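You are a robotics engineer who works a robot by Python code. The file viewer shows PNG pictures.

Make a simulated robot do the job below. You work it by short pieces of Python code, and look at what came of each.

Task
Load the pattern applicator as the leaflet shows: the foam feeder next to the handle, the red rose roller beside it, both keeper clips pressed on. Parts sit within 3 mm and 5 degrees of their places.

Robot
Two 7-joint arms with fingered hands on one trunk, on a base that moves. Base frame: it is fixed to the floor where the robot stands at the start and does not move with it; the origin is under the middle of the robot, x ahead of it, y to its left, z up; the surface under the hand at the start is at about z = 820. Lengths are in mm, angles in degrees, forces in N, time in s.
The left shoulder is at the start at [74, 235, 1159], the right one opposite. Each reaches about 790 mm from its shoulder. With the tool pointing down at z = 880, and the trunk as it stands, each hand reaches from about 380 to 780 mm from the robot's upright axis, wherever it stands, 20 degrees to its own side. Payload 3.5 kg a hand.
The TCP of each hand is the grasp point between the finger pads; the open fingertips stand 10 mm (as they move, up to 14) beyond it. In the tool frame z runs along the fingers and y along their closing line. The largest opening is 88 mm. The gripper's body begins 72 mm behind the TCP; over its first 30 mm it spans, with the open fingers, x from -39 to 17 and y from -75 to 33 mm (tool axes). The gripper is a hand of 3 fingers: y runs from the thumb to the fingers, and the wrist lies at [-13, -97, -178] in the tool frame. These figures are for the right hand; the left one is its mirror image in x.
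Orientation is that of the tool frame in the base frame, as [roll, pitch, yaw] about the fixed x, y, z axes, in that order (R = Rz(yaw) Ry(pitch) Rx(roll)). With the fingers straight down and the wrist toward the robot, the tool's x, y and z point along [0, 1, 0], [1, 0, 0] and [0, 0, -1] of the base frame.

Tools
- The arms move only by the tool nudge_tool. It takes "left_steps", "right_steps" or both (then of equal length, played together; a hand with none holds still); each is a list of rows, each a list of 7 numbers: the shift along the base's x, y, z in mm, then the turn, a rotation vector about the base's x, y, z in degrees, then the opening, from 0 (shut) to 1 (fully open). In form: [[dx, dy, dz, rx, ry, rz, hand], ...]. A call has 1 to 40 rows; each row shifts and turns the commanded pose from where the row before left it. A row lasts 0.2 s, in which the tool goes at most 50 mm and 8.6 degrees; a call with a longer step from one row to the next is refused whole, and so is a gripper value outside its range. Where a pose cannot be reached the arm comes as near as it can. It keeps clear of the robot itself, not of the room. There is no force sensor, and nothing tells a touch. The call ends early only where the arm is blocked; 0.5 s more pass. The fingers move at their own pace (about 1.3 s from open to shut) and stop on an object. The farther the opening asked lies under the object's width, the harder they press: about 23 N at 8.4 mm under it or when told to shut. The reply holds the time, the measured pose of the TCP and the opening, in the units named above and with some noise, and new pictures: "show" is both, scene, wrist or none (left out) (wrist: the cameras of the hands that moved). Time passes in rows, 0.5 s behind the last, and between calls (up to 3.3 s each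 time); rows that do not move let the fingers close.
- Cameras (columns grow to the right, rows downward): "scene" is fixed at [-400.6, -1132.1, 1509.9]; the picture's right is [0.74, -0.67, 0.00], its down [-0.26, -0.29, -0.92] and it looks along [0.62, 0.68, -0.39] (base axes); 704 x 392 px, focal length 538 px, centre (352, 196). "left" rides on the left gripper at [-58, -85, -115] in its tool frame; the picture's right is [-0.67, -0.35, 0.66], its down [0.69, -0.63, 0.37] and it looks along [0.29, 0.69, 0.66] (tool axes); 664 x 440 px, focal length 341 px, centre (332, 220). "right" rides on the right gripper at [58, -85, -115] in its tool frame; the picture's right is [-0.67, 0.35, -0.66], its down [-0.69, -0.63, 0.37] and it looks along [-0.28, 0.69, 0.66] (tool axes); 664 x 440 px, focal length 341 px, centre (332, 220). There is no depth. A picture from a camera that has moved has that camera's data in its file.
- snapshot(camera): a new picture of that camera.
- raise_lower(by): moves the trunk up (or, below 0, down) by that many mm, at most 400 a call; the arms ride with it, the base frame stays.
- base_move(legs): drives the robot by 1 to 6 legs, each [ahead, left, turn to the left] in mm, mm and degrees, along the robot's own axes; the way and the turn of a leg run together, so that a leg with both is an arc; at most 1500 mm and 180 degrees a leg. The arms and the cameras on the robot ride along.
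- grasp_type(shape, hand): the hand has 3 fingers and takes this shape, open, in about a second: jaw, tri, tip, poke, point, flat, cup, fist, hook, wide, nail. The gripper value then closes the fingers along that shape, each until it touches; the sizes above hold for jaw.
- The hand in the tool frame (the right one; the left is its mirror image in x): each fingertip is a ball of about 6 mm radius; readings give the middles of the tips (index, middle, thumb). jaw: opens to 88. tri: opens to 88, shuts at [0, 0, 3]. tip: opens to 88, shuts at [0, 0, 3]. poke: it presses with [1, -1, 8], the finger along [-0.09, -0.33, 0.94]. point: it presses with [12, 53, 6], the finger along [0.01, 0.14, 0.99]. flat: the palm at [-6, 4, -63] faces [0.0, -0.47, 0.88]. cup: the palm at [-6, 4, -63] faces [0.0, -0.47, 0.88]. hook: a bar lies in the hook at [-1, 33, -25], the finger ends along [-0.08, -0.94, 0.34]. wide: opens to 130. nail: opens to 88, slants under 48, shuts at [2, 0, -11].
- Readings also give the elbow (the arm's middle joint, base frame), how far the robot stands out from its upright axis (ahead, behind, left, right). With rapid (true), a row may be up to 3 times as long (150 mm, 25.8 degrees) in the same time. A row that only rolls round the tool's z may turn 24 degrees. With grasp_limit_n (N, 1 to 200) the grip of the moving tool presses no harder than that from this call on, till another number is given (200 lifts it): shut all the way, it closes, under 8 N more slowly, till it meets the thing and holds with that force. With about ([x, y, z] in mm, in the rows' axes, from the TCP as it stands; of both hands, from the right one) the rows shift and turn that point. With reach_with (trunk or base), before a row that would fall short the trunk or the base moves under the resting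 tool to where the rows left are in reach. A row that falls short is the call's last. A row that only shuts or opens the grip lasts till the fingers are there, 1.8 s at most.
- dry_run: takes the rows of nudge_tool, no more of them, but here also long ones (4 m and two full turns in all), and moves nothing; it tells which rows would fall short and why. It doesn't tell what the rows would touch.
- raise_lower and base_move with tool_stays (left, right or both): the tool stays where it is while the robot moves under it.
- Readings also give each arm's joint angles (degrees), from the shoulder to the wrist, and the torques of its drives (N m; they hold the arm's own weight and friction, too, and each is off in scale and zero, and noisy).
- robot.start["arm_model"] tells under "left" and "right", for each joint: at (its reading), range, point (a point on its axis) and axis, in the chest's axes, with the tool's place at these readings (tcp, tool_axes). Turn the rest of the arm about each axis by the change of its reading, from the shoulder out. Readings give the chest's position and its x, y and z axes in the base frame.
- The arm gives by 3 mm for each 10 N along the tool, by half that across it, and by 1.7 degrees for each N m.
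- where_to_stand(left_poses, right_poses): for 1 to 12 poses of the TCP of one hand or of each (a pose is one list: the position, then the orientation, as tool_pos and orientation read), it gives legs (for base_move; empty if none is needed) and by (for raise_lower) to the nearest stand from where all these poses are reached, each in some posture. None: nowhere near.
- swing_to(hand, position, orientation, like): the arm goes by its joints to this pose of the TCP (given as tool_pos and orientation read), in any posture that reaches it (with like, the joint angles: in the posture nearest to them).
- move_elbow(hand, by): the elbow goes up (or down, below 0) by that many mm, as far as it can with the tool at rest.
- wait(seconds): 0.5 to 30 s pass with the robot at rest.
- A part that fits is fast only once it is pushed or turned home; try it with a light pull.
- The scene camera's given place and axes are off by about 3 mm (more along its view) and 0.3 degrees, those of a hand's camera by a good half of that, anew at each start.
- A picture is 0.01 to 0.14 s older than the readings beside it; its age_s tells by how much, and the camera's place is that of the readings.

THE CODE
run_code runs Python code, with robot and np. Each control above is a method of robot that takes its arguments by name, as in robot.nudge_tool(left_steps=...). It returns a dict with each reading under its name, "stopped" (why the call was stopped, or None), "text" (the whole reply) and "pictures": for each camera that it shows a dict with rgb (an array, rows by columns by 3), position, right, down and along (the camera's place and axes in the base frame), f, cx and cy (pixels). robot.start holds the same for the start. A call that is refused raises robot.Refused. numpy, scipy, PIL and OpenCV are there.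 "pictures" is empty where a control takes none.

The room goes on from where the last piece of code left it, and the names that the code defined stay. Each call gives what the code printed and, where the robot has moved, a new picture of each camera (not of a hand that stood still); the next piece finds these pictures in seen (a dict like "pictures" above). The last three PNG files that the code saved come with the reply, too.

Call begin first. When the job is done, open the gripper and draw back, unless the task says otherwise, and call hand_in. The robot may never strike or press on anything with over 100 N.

Request:
begin()

```text
The code runs in /workdir/runs/start0.
t: 0.0
left_tool_pos: [505.1, 124.3, 1091.9]
left_orientation: [-179.9, 0.1, 90.0]
left_finger_gap: 87.9
left_shape: jaw
left_fingertips: [[-4.5, 48.9, 1.4], [9.3, 50.3, 3.7], [0.3, -50.0, 1.3]]
left_joint angles: [88.6, 57.7, -51.2, 115.5, 105.7, -118.6, 111.9]
left_joint torques: [12.27, 3.29, 4.72, -1.31, -0.34, -0.11, 0.02]
left_elbow: [325.6, 401.8, 1190.4]
right_tool_pos: [480.6, -330.2, 1081.2]
right_orientation: [-179.9, 0.1, 90.0]
right_finger_gap: 87.6
right_shape: jaw
right_fingertips: [[4.9, 48.8, 1.7], [-8.6, 50.6, 2.8], [0.4, -50.0, 0.7]]
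right_joint angles: [73.4, 98.0, -49.4, 120.2, 104.4, -80.7, 70.7]
right_joint torques: [7.49, 5.82, 6.1, -1.31, -0.21, 0.15, 0.11]
right_elbow: [154.4, -514.8, 1227.8]
trunk travel left (down, up): [-225.0, 230.0]
robot x, y, heading: [-1.5, 0.7, 0.3]
stands out: [569.0, 230.0, 468.0, 590.0]
chest position: [15.5, -0.5, 1148.8]
chest axes: [[0.9898, 0.0001, -0.1427], [0.0, 1.0, 0.0007], [0.1427, -0.0007, 0.9898]]
at 0 s; pictures: scene, right, left
```

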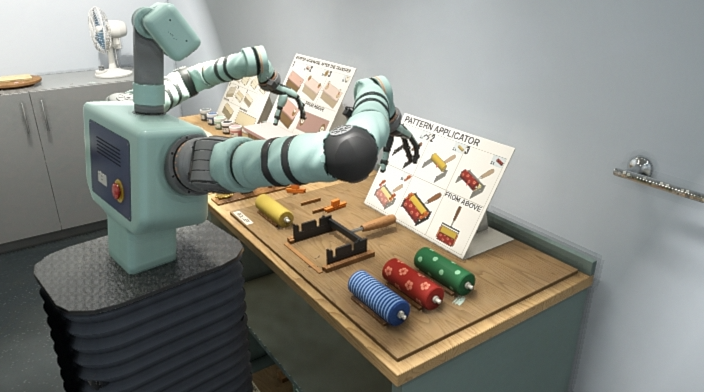

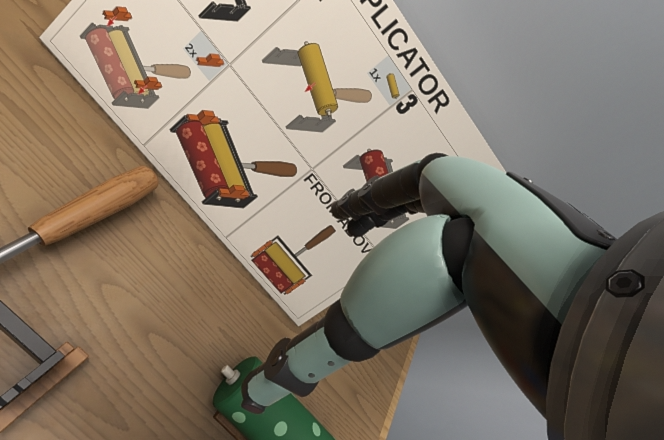

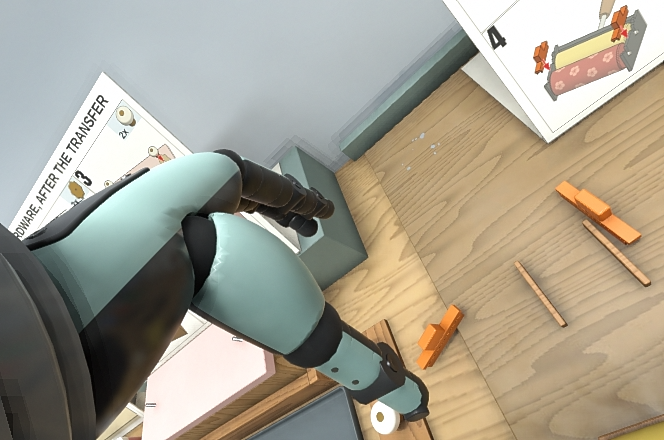

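```python
from PIL import Image
import cv2, json
print(robot.start.keys())
P=robot.start['pictures']
for k,v in P.items():
    print(k,{a:(b if a!='rgb' else b.shape) for a,b in v.items()})
def save(p,name,box=None,s=2):
    im=Image.fromarray(p['rgb'])
    if box: im=im.crop(box)
    im=im.resize((int(im.width*s),int(im.height*s)),Image.LANCZOS); im.save(name)
save(P['scene'],'a.png',(200,90,540,350),4)
save(P['right'],'b.png',(20,0,470,330),3)
print(robot.start['arm_model'])
```

```text
dict_keys(['stopped', 'text', 't', 'left_tool_pos', 'left_orientation', 'left_finger_gap', 'left_shape', 'left_fingertips', 'left_joint angles', 'left_joint torques', 'left_elbow', 'right_tool_pos', 'right_orientation', 'right_finger_gap', 'right_shape', 'right_fingertips', 'right_joint angles', 'right_joint torques', 'right_elbow', 'trunk travel left (down, up)', 'robot x, y, heading', 'stands out', 'chest position', 'chest axes', 'pictures', 'arm_model'])
scene {'position': array([ -400.6, -1132.1,  1509.9]), 'right': array([ 0.7379, -0.6749,  0.    ]), 'down': array([-0.2643, -0.289 , -0.9201]), 'along': array([ 0.621 ,  0.6789, -0.3917]), 'f': 538.5, 'cx': 352.0, 'cy': 196.0, 'age_s': 0.022, 'rgb': (392, 704, 3)}
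right {'position': array([ 396.7, -272. , 1195.3]), 'right': array([ 0.3515, -0.6698,  0.654 ]), 'down': array([-0.629 , -0.6864, -0.365 ]), 'along': array([ 0.6934, -0.2832, -0.6625]), 'f': 340.6, 'cx': 332.0, 'cy': 220.0, 'age_s': 0.038, 'rgb': (440, 664, 3)}
left {'position': array([ 420. ,   66.9, 1205.8]), 'right': array([-0.3491, -0.6698, -0.6554]), 'down': array([-0.6311,  0.6851, -0.3639]), 'along': array([ 0.6927,  0.2866, -0.6618]), 'f': 340.6, 'cx': 332.0, 'cy': 220.0, 'age_s': 0.019, 'rgb': (440, 664, 3)}
{'left': {'at': [88.58, 57.65, -51.17, 115.53, 105.73, -118.57, 111.9], 'range': [[-66.0, 170.0], [-23.0, 147.0], [-147.0, 147.0], [2.0, 144.0], [-164.0, 164.0], [-164.0, 164.0], [-172.0, 172.0]], 'point': [[36.4, 173.8, 0.7], [56.3, 235.5, 19.3], [124.9, 292.0, 35.1], [300.2, 402.3, 84.1], [339.4, 322.9, 121.1], [366.8, 139.4, 178.9], [405.9, 139.4, 140.2]], 'axis': [[0.0008, -0.9556, -0.2948], [0.0219, -0.2947, 0.9553], [-0.7601, -0.6256, -0.1756], [0.3901, -0.2233, -0.8933], [-0.1413, 0.9442, -0.2977], [-0.9206, 0.3227, -0.2198], [-0.711, 0.0004, 0.7032]], 'slides': [False, False, False, False, False, False, False], 'tcp': [488.4, 126.6, 17.0], 'tool_axes': [[-0.0002, 1.0, -0.0008], [0.9895, 0.0003, 0.1447], [0.1447, -0.0008, -0.9895]]}, 'right': {'at': [73.37, 98.01, -49.43, 120.24, 104.37, -80.69, 70.67], 'range': [[-66.0, 170.0], [-23.0, 147.0], [-147.0, 147.0], [2.0, 144.0], [-164.0, 164.0], [-164.0, 164.0], [-172.0, 172.0]], 'point': [[36.4, -172.2, 1.0], [55.4, -235.4, 14.6], [69.1, -321.8, 37.2], [127.3, -516.5, 100.0], [208.6, -474.2, 128.2], [345.5, -340.8, 163.7], [384.6, -340.8, 125.1]], 'axis': [[-0.001, -0.9551, 0.2962], [-0.2835, -0.2838, -0.916], [0.1521, -0.9564, 0.2492], [-0.4005, 0.1709, 0.9002], [0.704, 0.6862, 0.183], [0.9302, -0.2866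, 0.2295], [0.7111, -0.0006, -0.7031]], 'slides': [False, False, False, False, False, False, False], 'tcp': [467.1, -328.2, 1.8], 'tool_axes': [[0.0001, 1.0, -0.0008], [0.9895, 0.0, 0.1447], [0.1447, -0.0008, -0.9895]]}}
at 0 s; pictures: a.png, b.png
```

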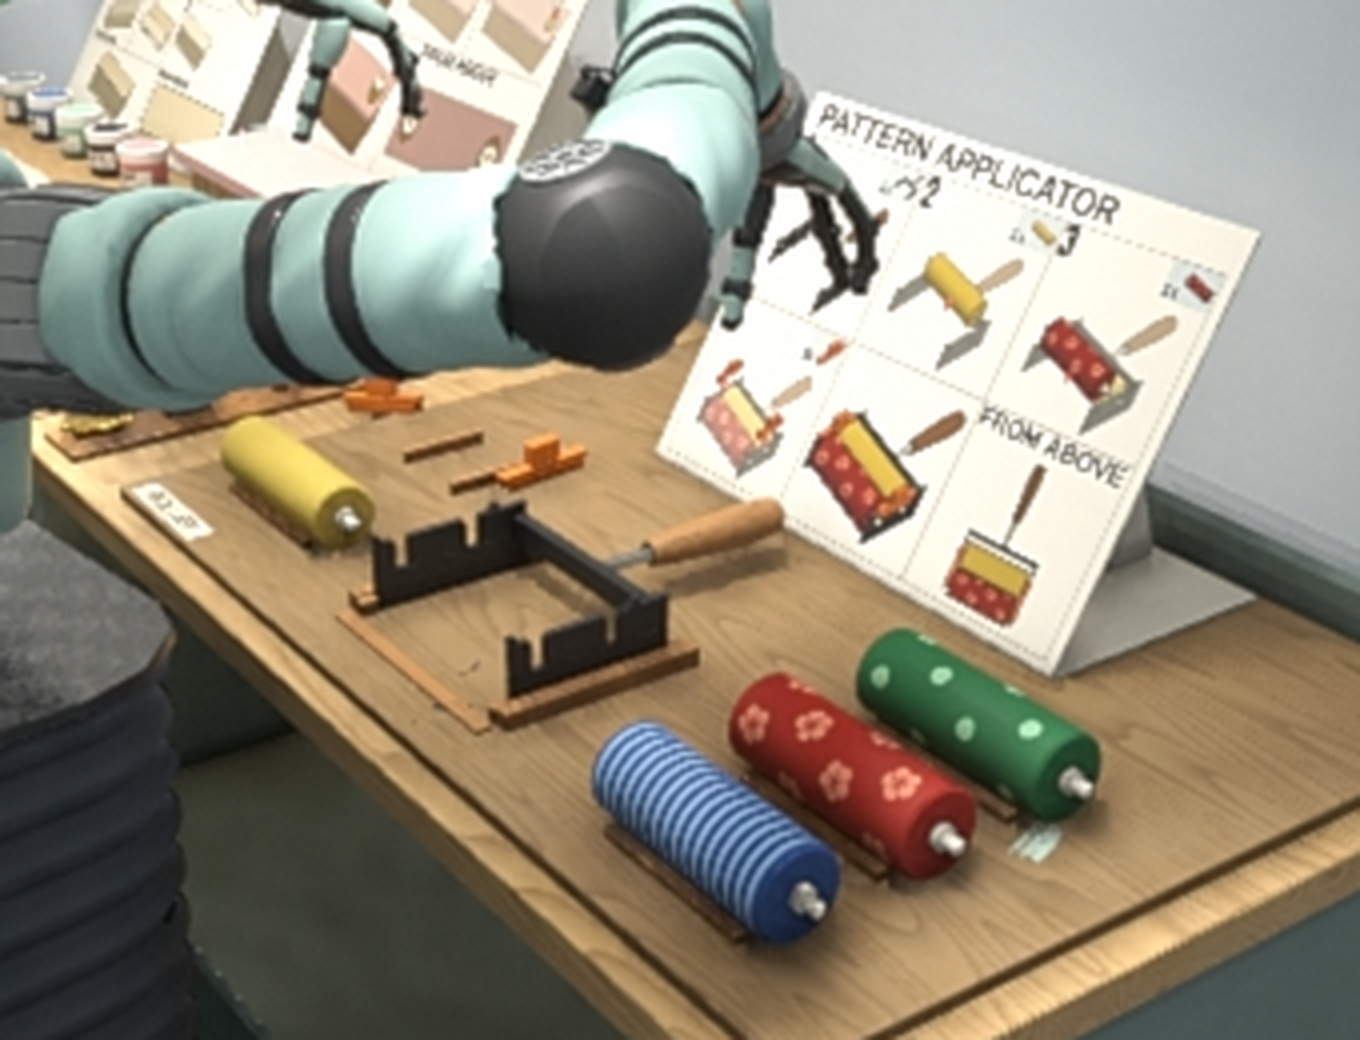

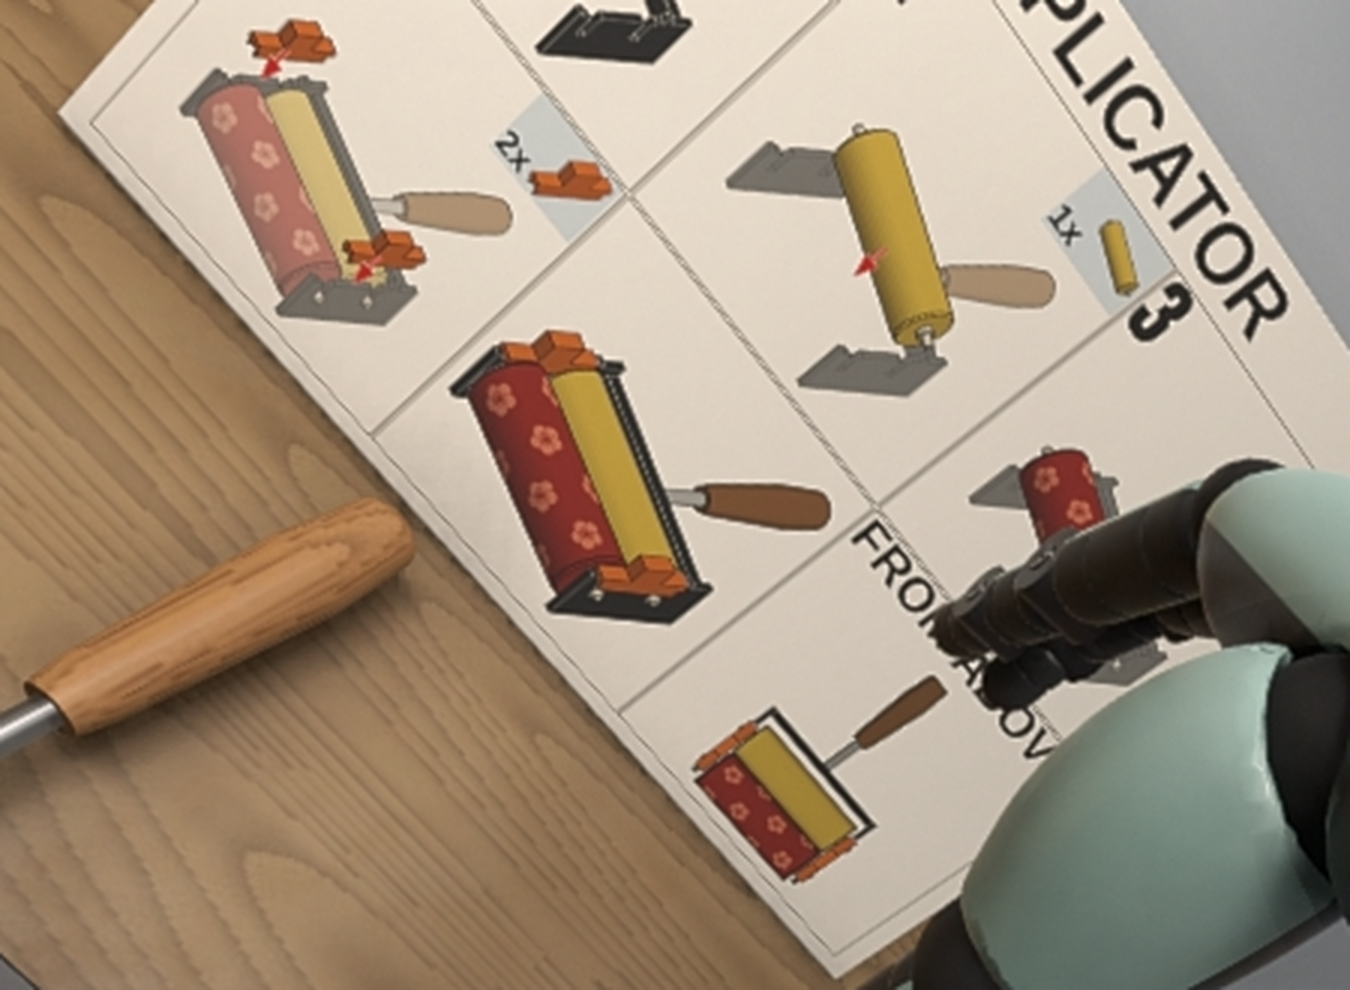

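```python
from scipy.spatial.transform import Rotation as Rot
def ray(p,u,v):
    d=p['along']+p['right']*(u-p['cx'])/p['f']+p['down']*(v-p['cy'])/p['f']
    return np.array(p['position'],float),d/np.linalg.norm(d)
def onz(p,u,v,z):
    o,d=ray(p,u,v); return o+d*(z-o[2])/d[2]
def proj(p,X):
    X=np.array(X,float); d=X-p['position']
    w=d@p['along']
    return np.stack([p['cx']+p['f']*(d@p['right'])/w,p['cy']+p['f']*(d@p['down'])/w],-1)
def tri(obs):
    A=np.zeros((3,3));b=np.zeros(3)
    for p,u,v in obs:
        o,d=ray(p,u,v); M=np.eye(3)-np.outer(d,d);A+=M;b+=M@o
    X=np.linalg.solve(A,b)
    return X,[np.round(proj(p,X)-[u,v],1) for p,u,v in obs]
np.set_printoptions(precision=1,suppress=True)
S=P['scene']
def sc(u,v): return (200+u/4-0.375,90+v/4-0.375)
for n,(u,v,z) in dict(frameNL=(378,608,825),frameNR=(510,695,825),frameFR=(665,645,825),hend=(780,515,860),yelR=(347,518,850),yelL=(240,445,850),redR=(945,840,852),redL=(765,715,852),blueR=(810,902,852),greenR=(1075,783,852),clip1=(540,470,830),clip2=(383,402,830),leafBR=(1058,675,825),leafBL=(658,452,825)).items():
    print(n,onz(S,*sc(u,v),z))
print(tri([(S,*sc(780,515)),(P['right'],20+410/3,535/3)]))
print(tri([(S,*sc(1058,675)),(P['right'],20+835/3,978/3)]))
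print(tri([(S,*sc(658,452)),(P['right'],20+58/3,112/3),(P['left'],548,142)]))
print(tri([(S,*sc(540,440)),(P['left'],594,202)]))
print(tri([(S,*sc(378,382)),(P['left'],431,337)]))
```

```text
frameNL [356.7 -72.  825. ]
frameNR [ 347.9 -221.4  825. ]
frameFR [ 464.3 -240.4  825. ]
hend [ 609.8 -204.8  860. ]
yelR [394.8  13.7 850. ]
yelL [411.1 174.5 850. ]
redR [ 391.8 -532.7  852. ]
redL [ 414.8 -377.2  852. ]
blueR [ 297.1 -521.8  852. ]
greenR [ 489.6 -545.9  852. ]
clip1 [579.   17.9 830. ]
clip2 [572.6 209.3 830. ]
leafBR [ 622.1 -438.1  825. ]
leafBL [677.4 -10.2 825. ]
(array([ 594.4, -221.6,  871.8]), [array([ 0.7, -0.3]), array([-2.3,  0.4])])
(array([ 594. , -455. ,  841.3]), [array([-0.8,  0.6]), array([ 1.8, -0.8])])
(array([646.8, -42.6, 842.3]), [array([0.1, 0.7]), array([-2.5, -2.3]), array([ 0.1, -1.9])])
(array([554.1, -10.7, 871.2]), [array([-0.2,  0.1]), array([-0.3, -0.8])])
(array([550.6, 182.6, 862. ]), [array([ 0.4, -0. ]), array([0.1, 1.3])])
at 0 s; pictures: none, as the robot has not moved
```

```python
D=[180,0,90]
print(robot.where_to_stand(right_poses=[[420,-180,870]+D,[360,-175,870]+D,[385,-475,870]+D,[360,-175,980]+D]))
print(robot.where_to_stand(right_poses=[[420,-180,870]+D,[360,-175,870]+D,[385,-475,870]+D,[385,70,870]+D]))
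print(robot.where_to_stand(left_poses=[[420,-180,870]+D,[385,70,870]+D]))
r=robot.dry_run(right_steps=[[-180,80,0,0,0,0,1]])
print(r['text'])
```

```text
{'stopped': None, 'text': 'legs: []\nby: 100.0', 'legs': [], 'by': 100.0, 'pictures': {}}
{'stopped': None, 'text': 'legs: []\nby: 100.0', 'legs': [], 'by': 100.0, 'pictures': {}}
{'stopped': None, 'text': 'legs: [[0.0, -75.0, 0.0]]\nby: 0.0', 'legs': [[0.0, -75.0, 0.0]], 'by': 0.0, 'pictures': {}}
right hand would fall short: row 1 (row 1: joint 4 at its end (1 is at the shoulder); short by 69.0 mm and 0.0 degrees; the last pose is in reach with the trunk moved by -100.0 mm; with reach_with the robot looks for a place from which the rows are in reach)
right fingertips at the last pose, as now bent (base frame): [[349.0, -244.0, 1080.0], [350.0, -258.0, 1079.0], [250.0, -249.0, 1081.0]]
at 0 s; pictures: scene
```

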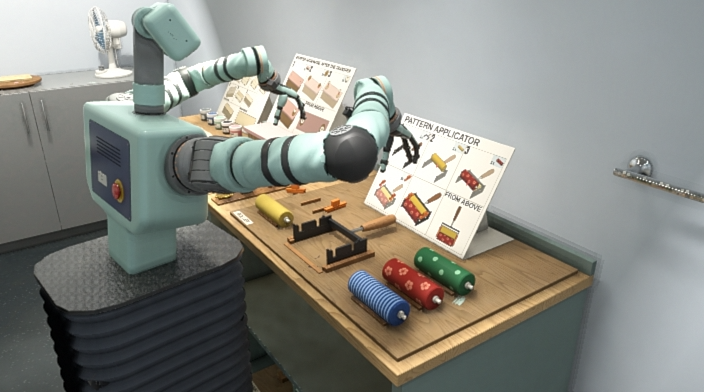

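```python
r=robot.base_move(legs=[[-140,0,0]])
print(r['text'])
last=r
```

```text
t: 1.9
left_tool_pos: [364.6, 123.9, 1092.0]
left_orientation: [-179.9, 0.0, 89.9]
left_finger_gap: 87.9
left_shape: jaw
left_fingertips: [[-4.5, 48.9, 1.4], [9.3, 50.3, 3.7], [0.3, -50.0, 1.3]]
left_joint angles: [88.6, 57.6, -51.2, 115.4, 105.7, -118.6, 111.8]
left_joint torques: [11.84, 3.15, 5.21, -1.81, -0.38, -0.07, -0.08]
left_elbow: [185.9, 400.1, 1191.2]
right_tool_pos: [339.9, -332.1, 1080.3]
right_orientation: [-179.9, 0.0, 89.9]
right_finger_gap: 87.7
right_shape: jaw
right_fingertips: [[4.9, 48.8, 1.7], [-8.6, 50.6, 2.8], [0.4, -50.0, 0.7]]
right_joint angles: [73.4, 97.9, -49.4, 120.1, 104.5, -80.7, 70.6]
right_joint torques: [7.73, 5.49, 6.05, -1.49, -0.2, 0.06, 0.07]
right_elbow: [16.8, -519.0, 1227.9]
trunk travel left (down, up): [-225.0, 230.0]
robot x, y, heading: [-139.3, 0.3, 0.1]
stands out: [568.0, 251.0, 468.0, 590.0]
chest position: [-125.3, -0.3, 1146.9]
chest axes: [[0.9899, -0.0021, -0.142], [0.0023, 1.0, 0.0007], [0.142, -0.001, 0.9899]]
at 2 s; pictures: scene, right, left
```

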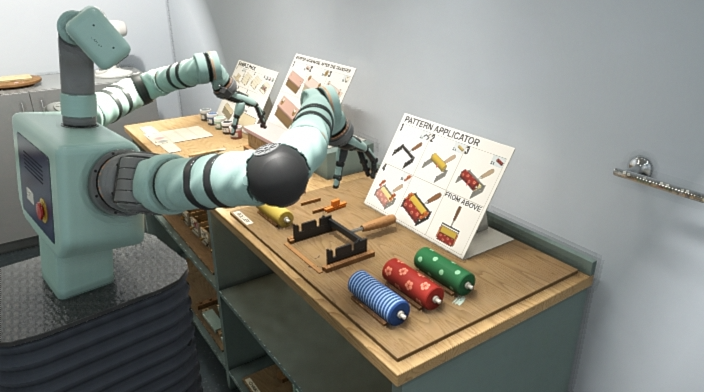

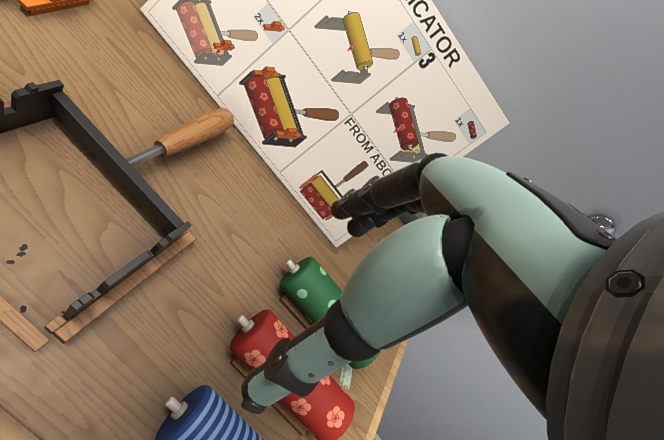

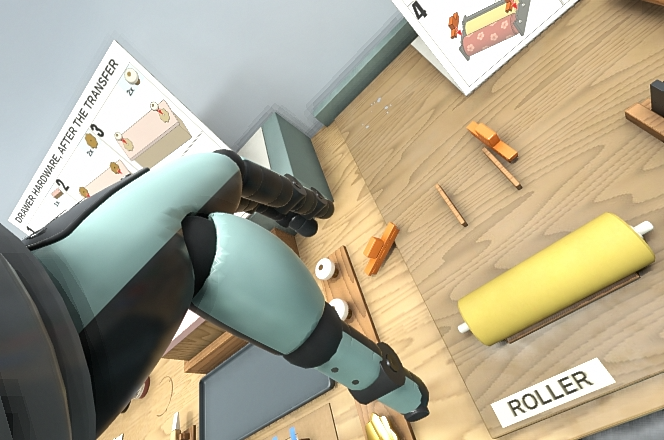

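```python
LOG={}
LOG['r0']=P['right'];LOG['l0']=P['left'];LOG['s0']=P['scene']
LOG['r1']=seen['right'];LOG['l1']=seen['left'];LOG['s1']=seen['scene']
def Rm(rpy): return Rot.from_euler('xyz',rpy,degrees=True)
def pose(h,r=None):
    r=r or last
    return np.array(r[h+'_tool_pos'],float),Rm(r[h+'_orientation'])
GR={'left':1.0,'right':1.0}
def mkrows(h,pos,R=None,g=None,step=30,astep=6,frm=None):
    p0,R0=frm or pose(h)
    dp=np.array(pos,float)-p0
    rv=np.zeros(3) if R is None else (R*R0.inv()).as_rotvec(degrees=True)
    n=int(max(1,np.ceil(np.linalg.norm(dp)/step),np.ceil(np.linalg.norm(rv)/astep)))
    g=GR[h] if g is None else g
    return [list(map(float,list(dp/n)+list(rv/n)+[g])) for i in range(n)]
def brief(r,h):
    print(h,'pos',r[h+'_tool_pos'],'ori',r[h+'_orientation'],'gap',r[h+'_finger_gap'],'stopped',r['stopped'])
def rows(h,rw,**k):
    global last
    r=robot.nudge_tool(**{h+'_steps':rw},**k); last=r; GR[h]=rw[-1][6]; brief(r,h); return r
def go(h,pos,R=None,g=None,step=30,astep=6,**k):
    return rows(h,mkrows(h,pos,R,g,step,astep),**k)
def dry(h,pos,R=None):
    print(robot.dry_run(**{h+'_steps':mkrows(h,pos,R)})['text'])
def snap(c,name=None):
    p=robot.snapshot(camera=c)['pictures'][c]
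    if name: LOG[name]=p
    return p
RD=Rm([180,0,90])
def yaw(a): return Rot.from_euler('z',a,degrees=True)
def ry(a): return Rot.from_euler('y',a,degrees=True)
def rx(a): return Rot.from_euler('x',a,degrees=True)
dry('right',[330,-260,1000],RD)
go('right',[330,-260,1000],RD)
print(last['text'])
```

```text
every row is in reach
right fingertips at the last pose, as now bent (base frame): [[378.0, -253.0, 999.0], [379.0, -267.0, 998.0], [279.0, -258.0, 1000.0]]
right pos [329.9, -259.9, 998.7] ori [-179.9, -0.1, 89.9] gap 87.7 stopped None
t: 3.2
left_tool_pos: [364.3, 124.2, 1091.4]
left_orientation: [-179.9, 0.0, 89.9]
left_finger_gap: 87.9
left_shape: jaw
left_fingertips: [[-4.5, 48.9, 1.4], [9.3, 50.3, 3.7], [0.3, -50.0, 1.3]]
left_joint angles: [88.6, 57.7, -51.2, 115.6, 105.8, -118.6, 112.0]
left_joint torques: [11.99, 3.74, 4.97, -1.29, -0.37, -0.11, -0.03]
left_elbow: [185.9, 400.1, 1191.2]
right_tool_pos: [329.9, -259.9, 998.7]
right_orientation: [-179.9, -0.1, 89.9]
right_finger_gap: 87.7
right_shape: jaw
right_fingertips: [[4.9, 48.8, 1.7], [-8.6, 50.6, 2.8], [0.4, -50.0, 0.7]]
right_joint angles: [69.6, 86.1, -54.9, 129.9, 87.0, -84.6, 91.7]
right_joint torques: [7.7, 5.31, 5.73, -0.44, -0.33, 0.06, 0.15]
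right_elbow: [62.6, -506.7, 1187.4]
right joints allow a turn about the tool's z of: [50.0, -120.0]
trunk travel left (down, up): [-225.0, 230.0]
robot x, y, heading: [-139.0, 0.3, 0.1]
stands out: [569.0, 251.0, 469.0, 572.0]
chest position: [-124.6, -1.4, 1148.4]
chest axes: [[0.9897, -0.0022, -0.1431], [0.0023, 1.0, 0.0004], [0.1431, -0.0008, 0.9897]]
at 3 s; pictures: scene, right
```

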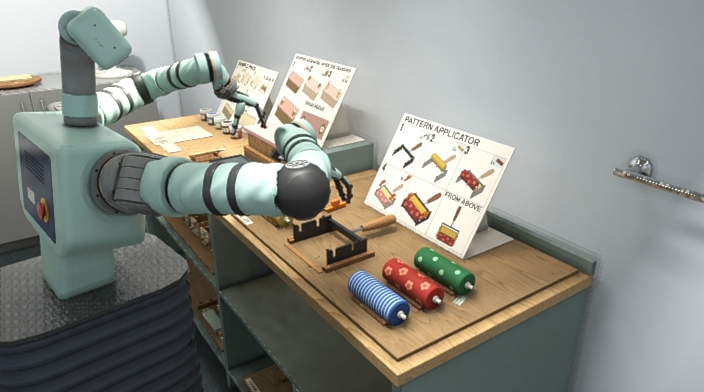

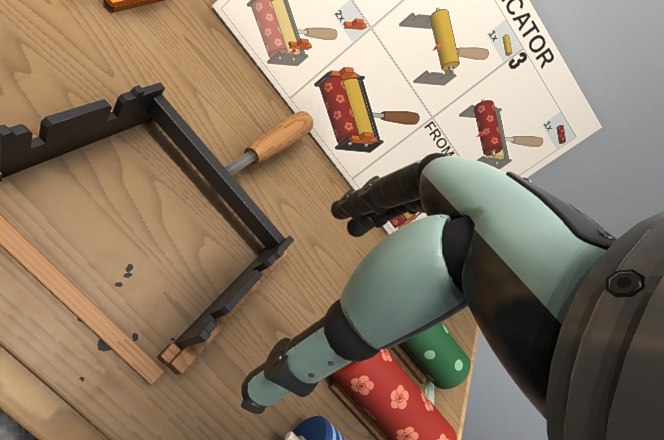

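```python
LOG['r2']=seen['right'];LOG['s2']=seen['scene']
go('right',[320,-170,990],RD); p=snap('right','r3')
save(LOG['r2'],'a.png',(0,60,330,400),4)
save(LOG['r3'],'b.png',(0,40,400,440),3)
```

```text
right pos [320.6, -167.2, 990.9] ori [-179.9, -0.1, 89.9] gap 87.7 stopped None
at 4 s; pictures: scene, right, a.png, b.png
```

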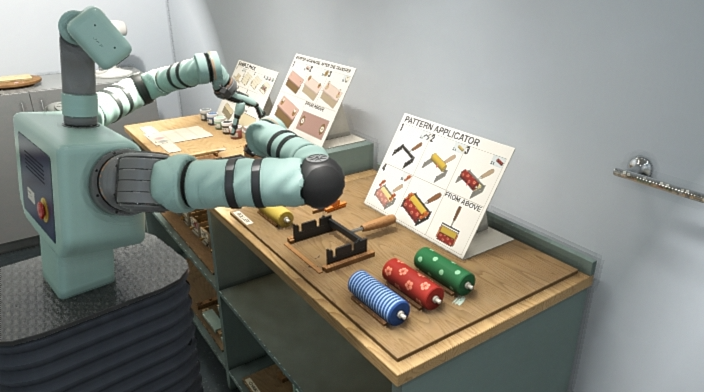

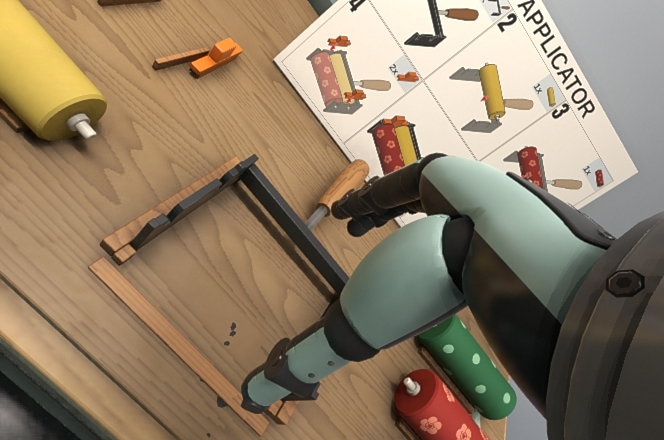

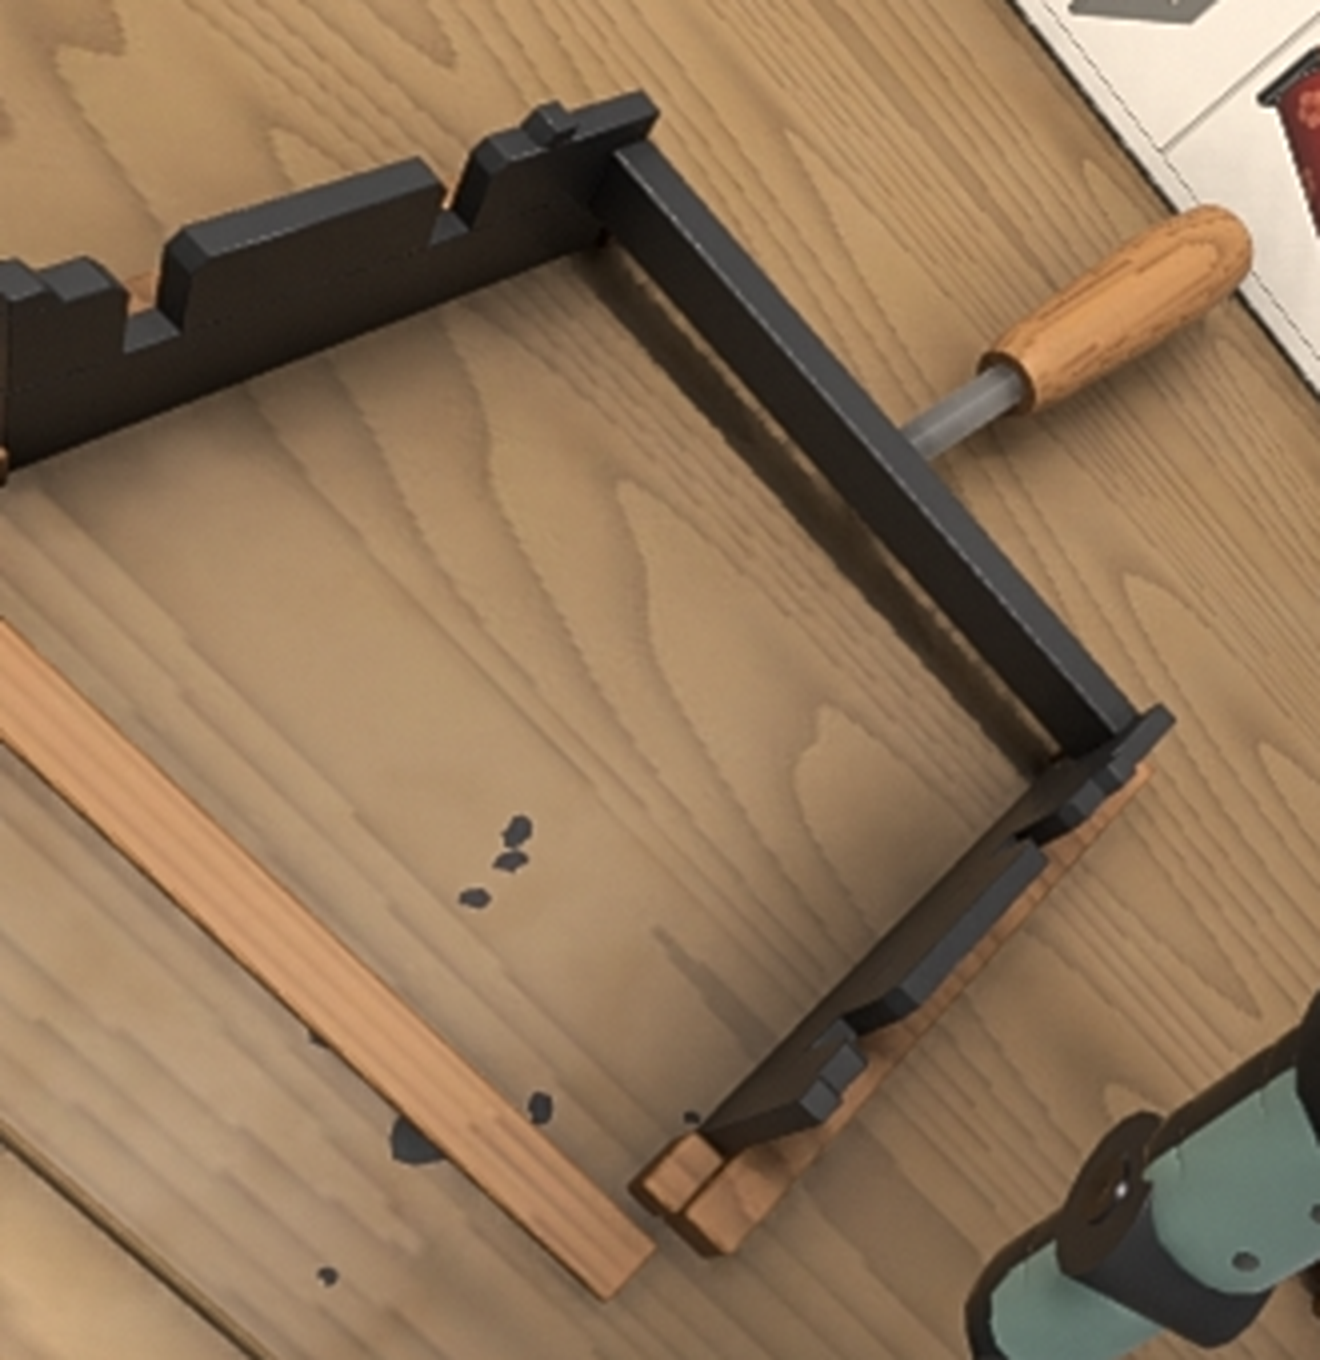

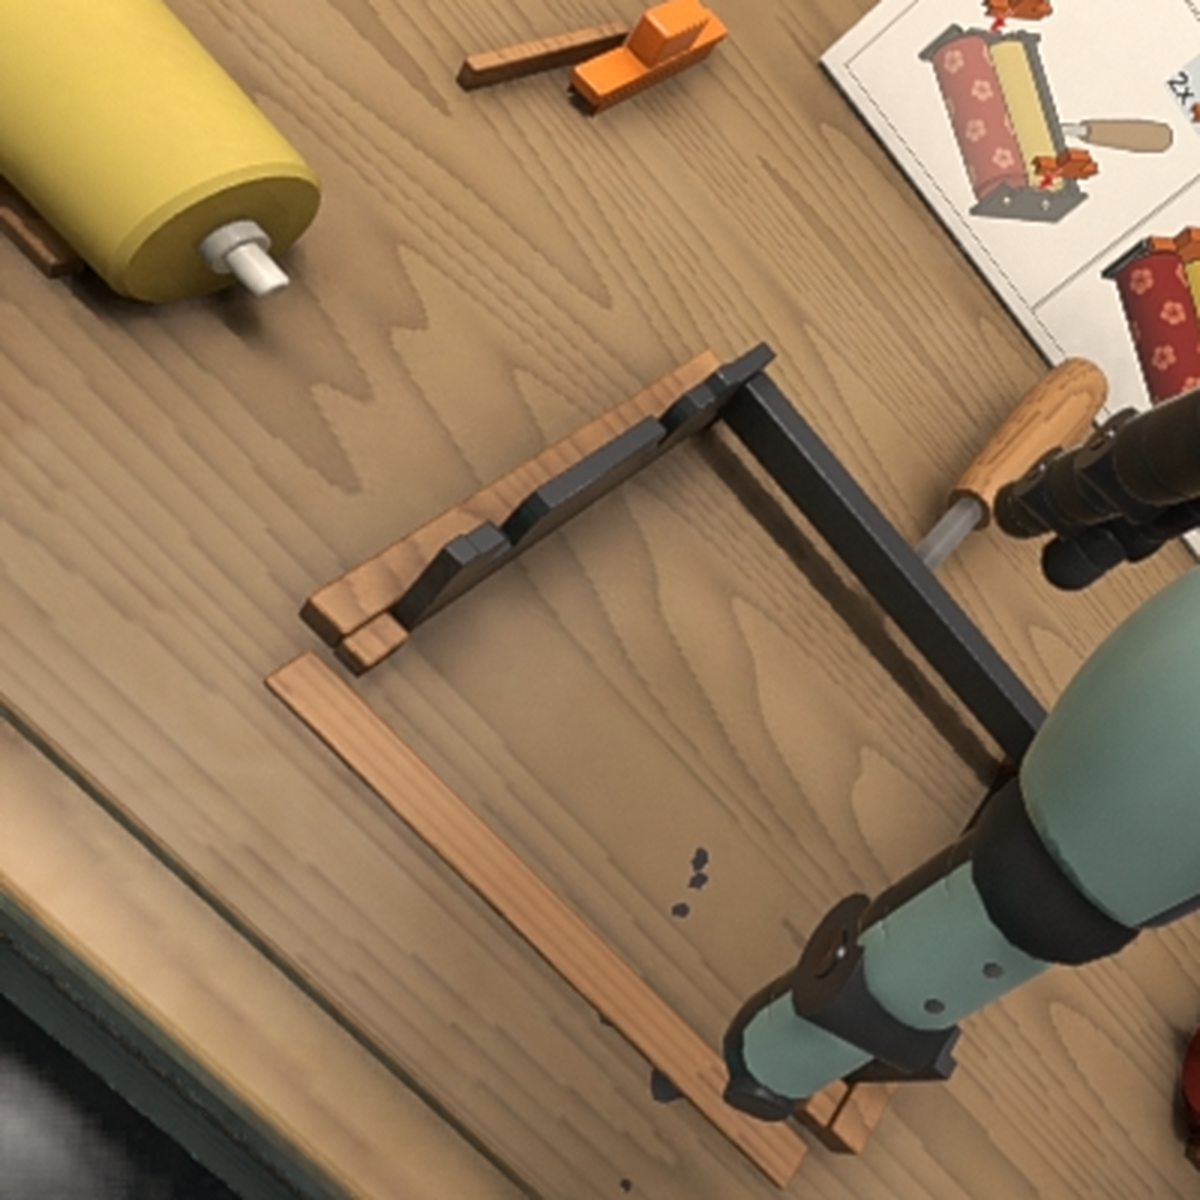

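```python
go('right',[400,-200,1010],RD); snap('right','r4')
go('right',[400,-290,990],yaw(20)*RD); snap('right','r5')
go('right',[330,-330,970],yaw(20)*RD); snap('right','r6')
for i,k in enumerate(['r4','r5','r6']): save(LOG[k],'abc'[i]+'.png',None,2)
```

```text
right pos [400.3, -200.2, 1009.0] ori [-179.7, -0.2, 89.9] gap 87.7 stopped None
right pos [397.9, -289.7, 993.0] ori [179.6, 0.2, 110.0] gap 87.7 stopped None
right pos [330.3, -332.2, 969.6] ori [179.9, 0.1, 110.4] gap 87.7 stopped None
at 8 s; pictures: scene, right, a.png, b.png, c.png
```

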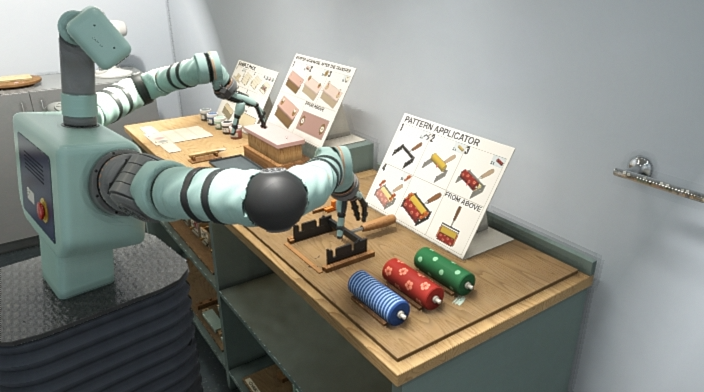

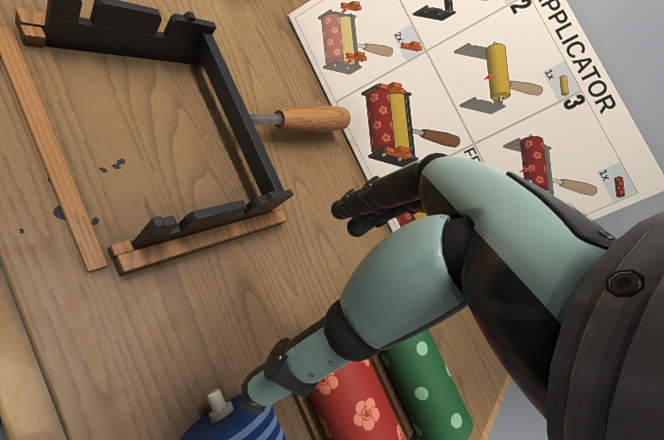

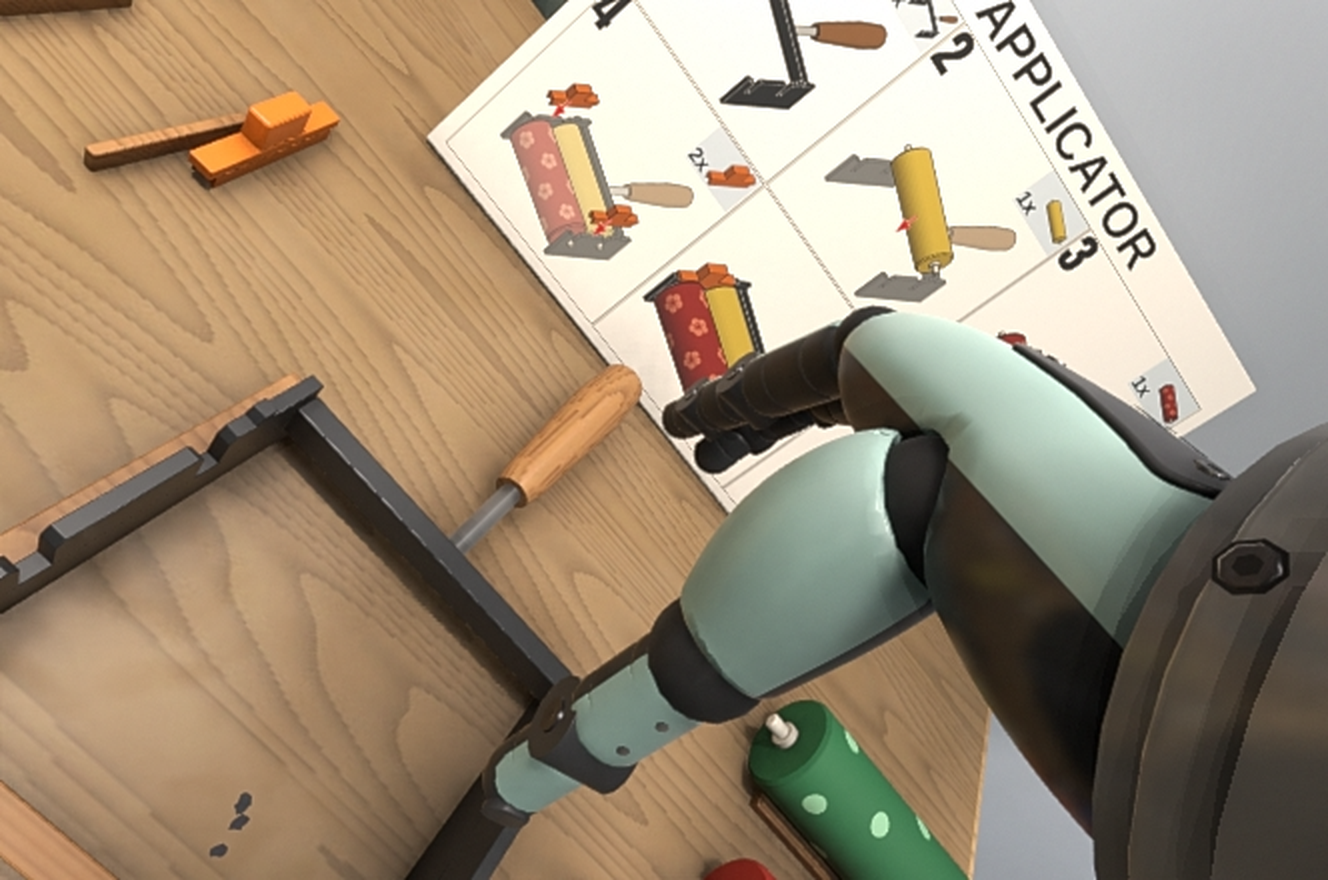

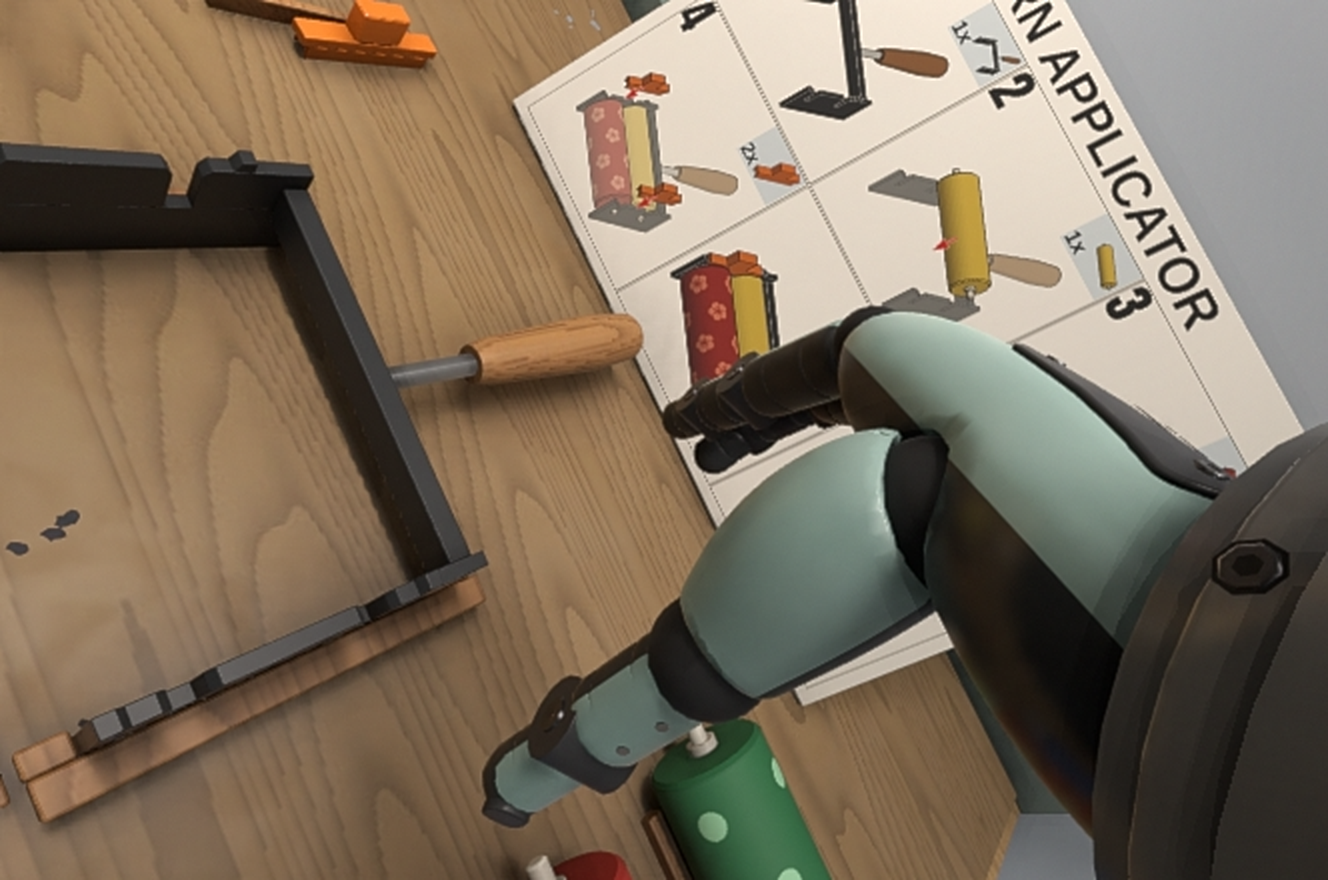

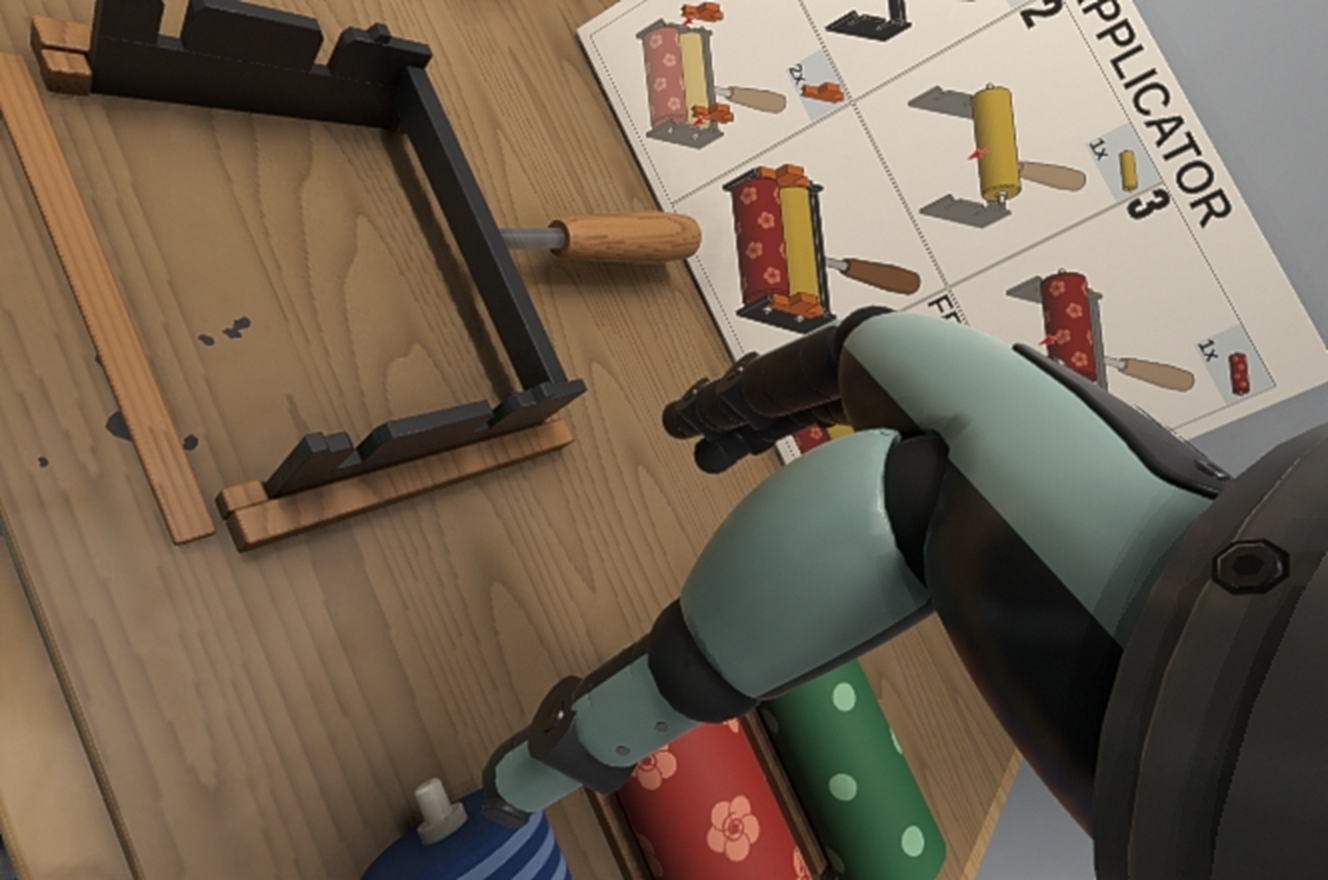

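```python
def settle(h,t=0.5):
    global last
    last=robot.wait(seconds=t); brief(last,h)
settle('right'); snap('right','r6b')
go('right',[330,-480,1000],RD); settle('right'); snap('right','r7')
go('right',[330,-600,1010],yaw(10)*RD); settle('right'); snap('right','r8')
go('right',[320,-400,1010],ry(15)*RD); settle('right'); snap('right','r9')
for i,k in enumerate(['r7','r8','r9']): save(LOG[k],'abc'[i]+'.png',None,2)
```

```text
right pos [330.3, -332.1, 969.9] ori [-180.0, 0.2, 110.3] gap 87.7 stopped None
right pos [329.4, -477.4, 1000.0] ori [179.9, -0.3, 90.0] gap 87.7 stopped None
right pos [329.5, -476.9, 1000.1] ori [179.8, -0.2, 90.1] gap 87.7 stopped None
right pos [329.5, -603.2, 1009.9] ori [-179.8, 0.2, 99.8] gap 87.7 stopped None
right pos [329.7, -603.5, 1009.8] ori [-179.8, 0.2, 99.8] gap 87.7 stopped None
right pos [320.5, -397.7, 1009.1] ori [-165.0, 0.2, 89.8] gap 87.7 stopped None
right pos [320.9, -397.7, 1009.3] ori [-164.9, 0.0, 89.9] gap 87.7 stopped None
at 15 s; pictures: scene, right, a.png, b.png, c.png
```

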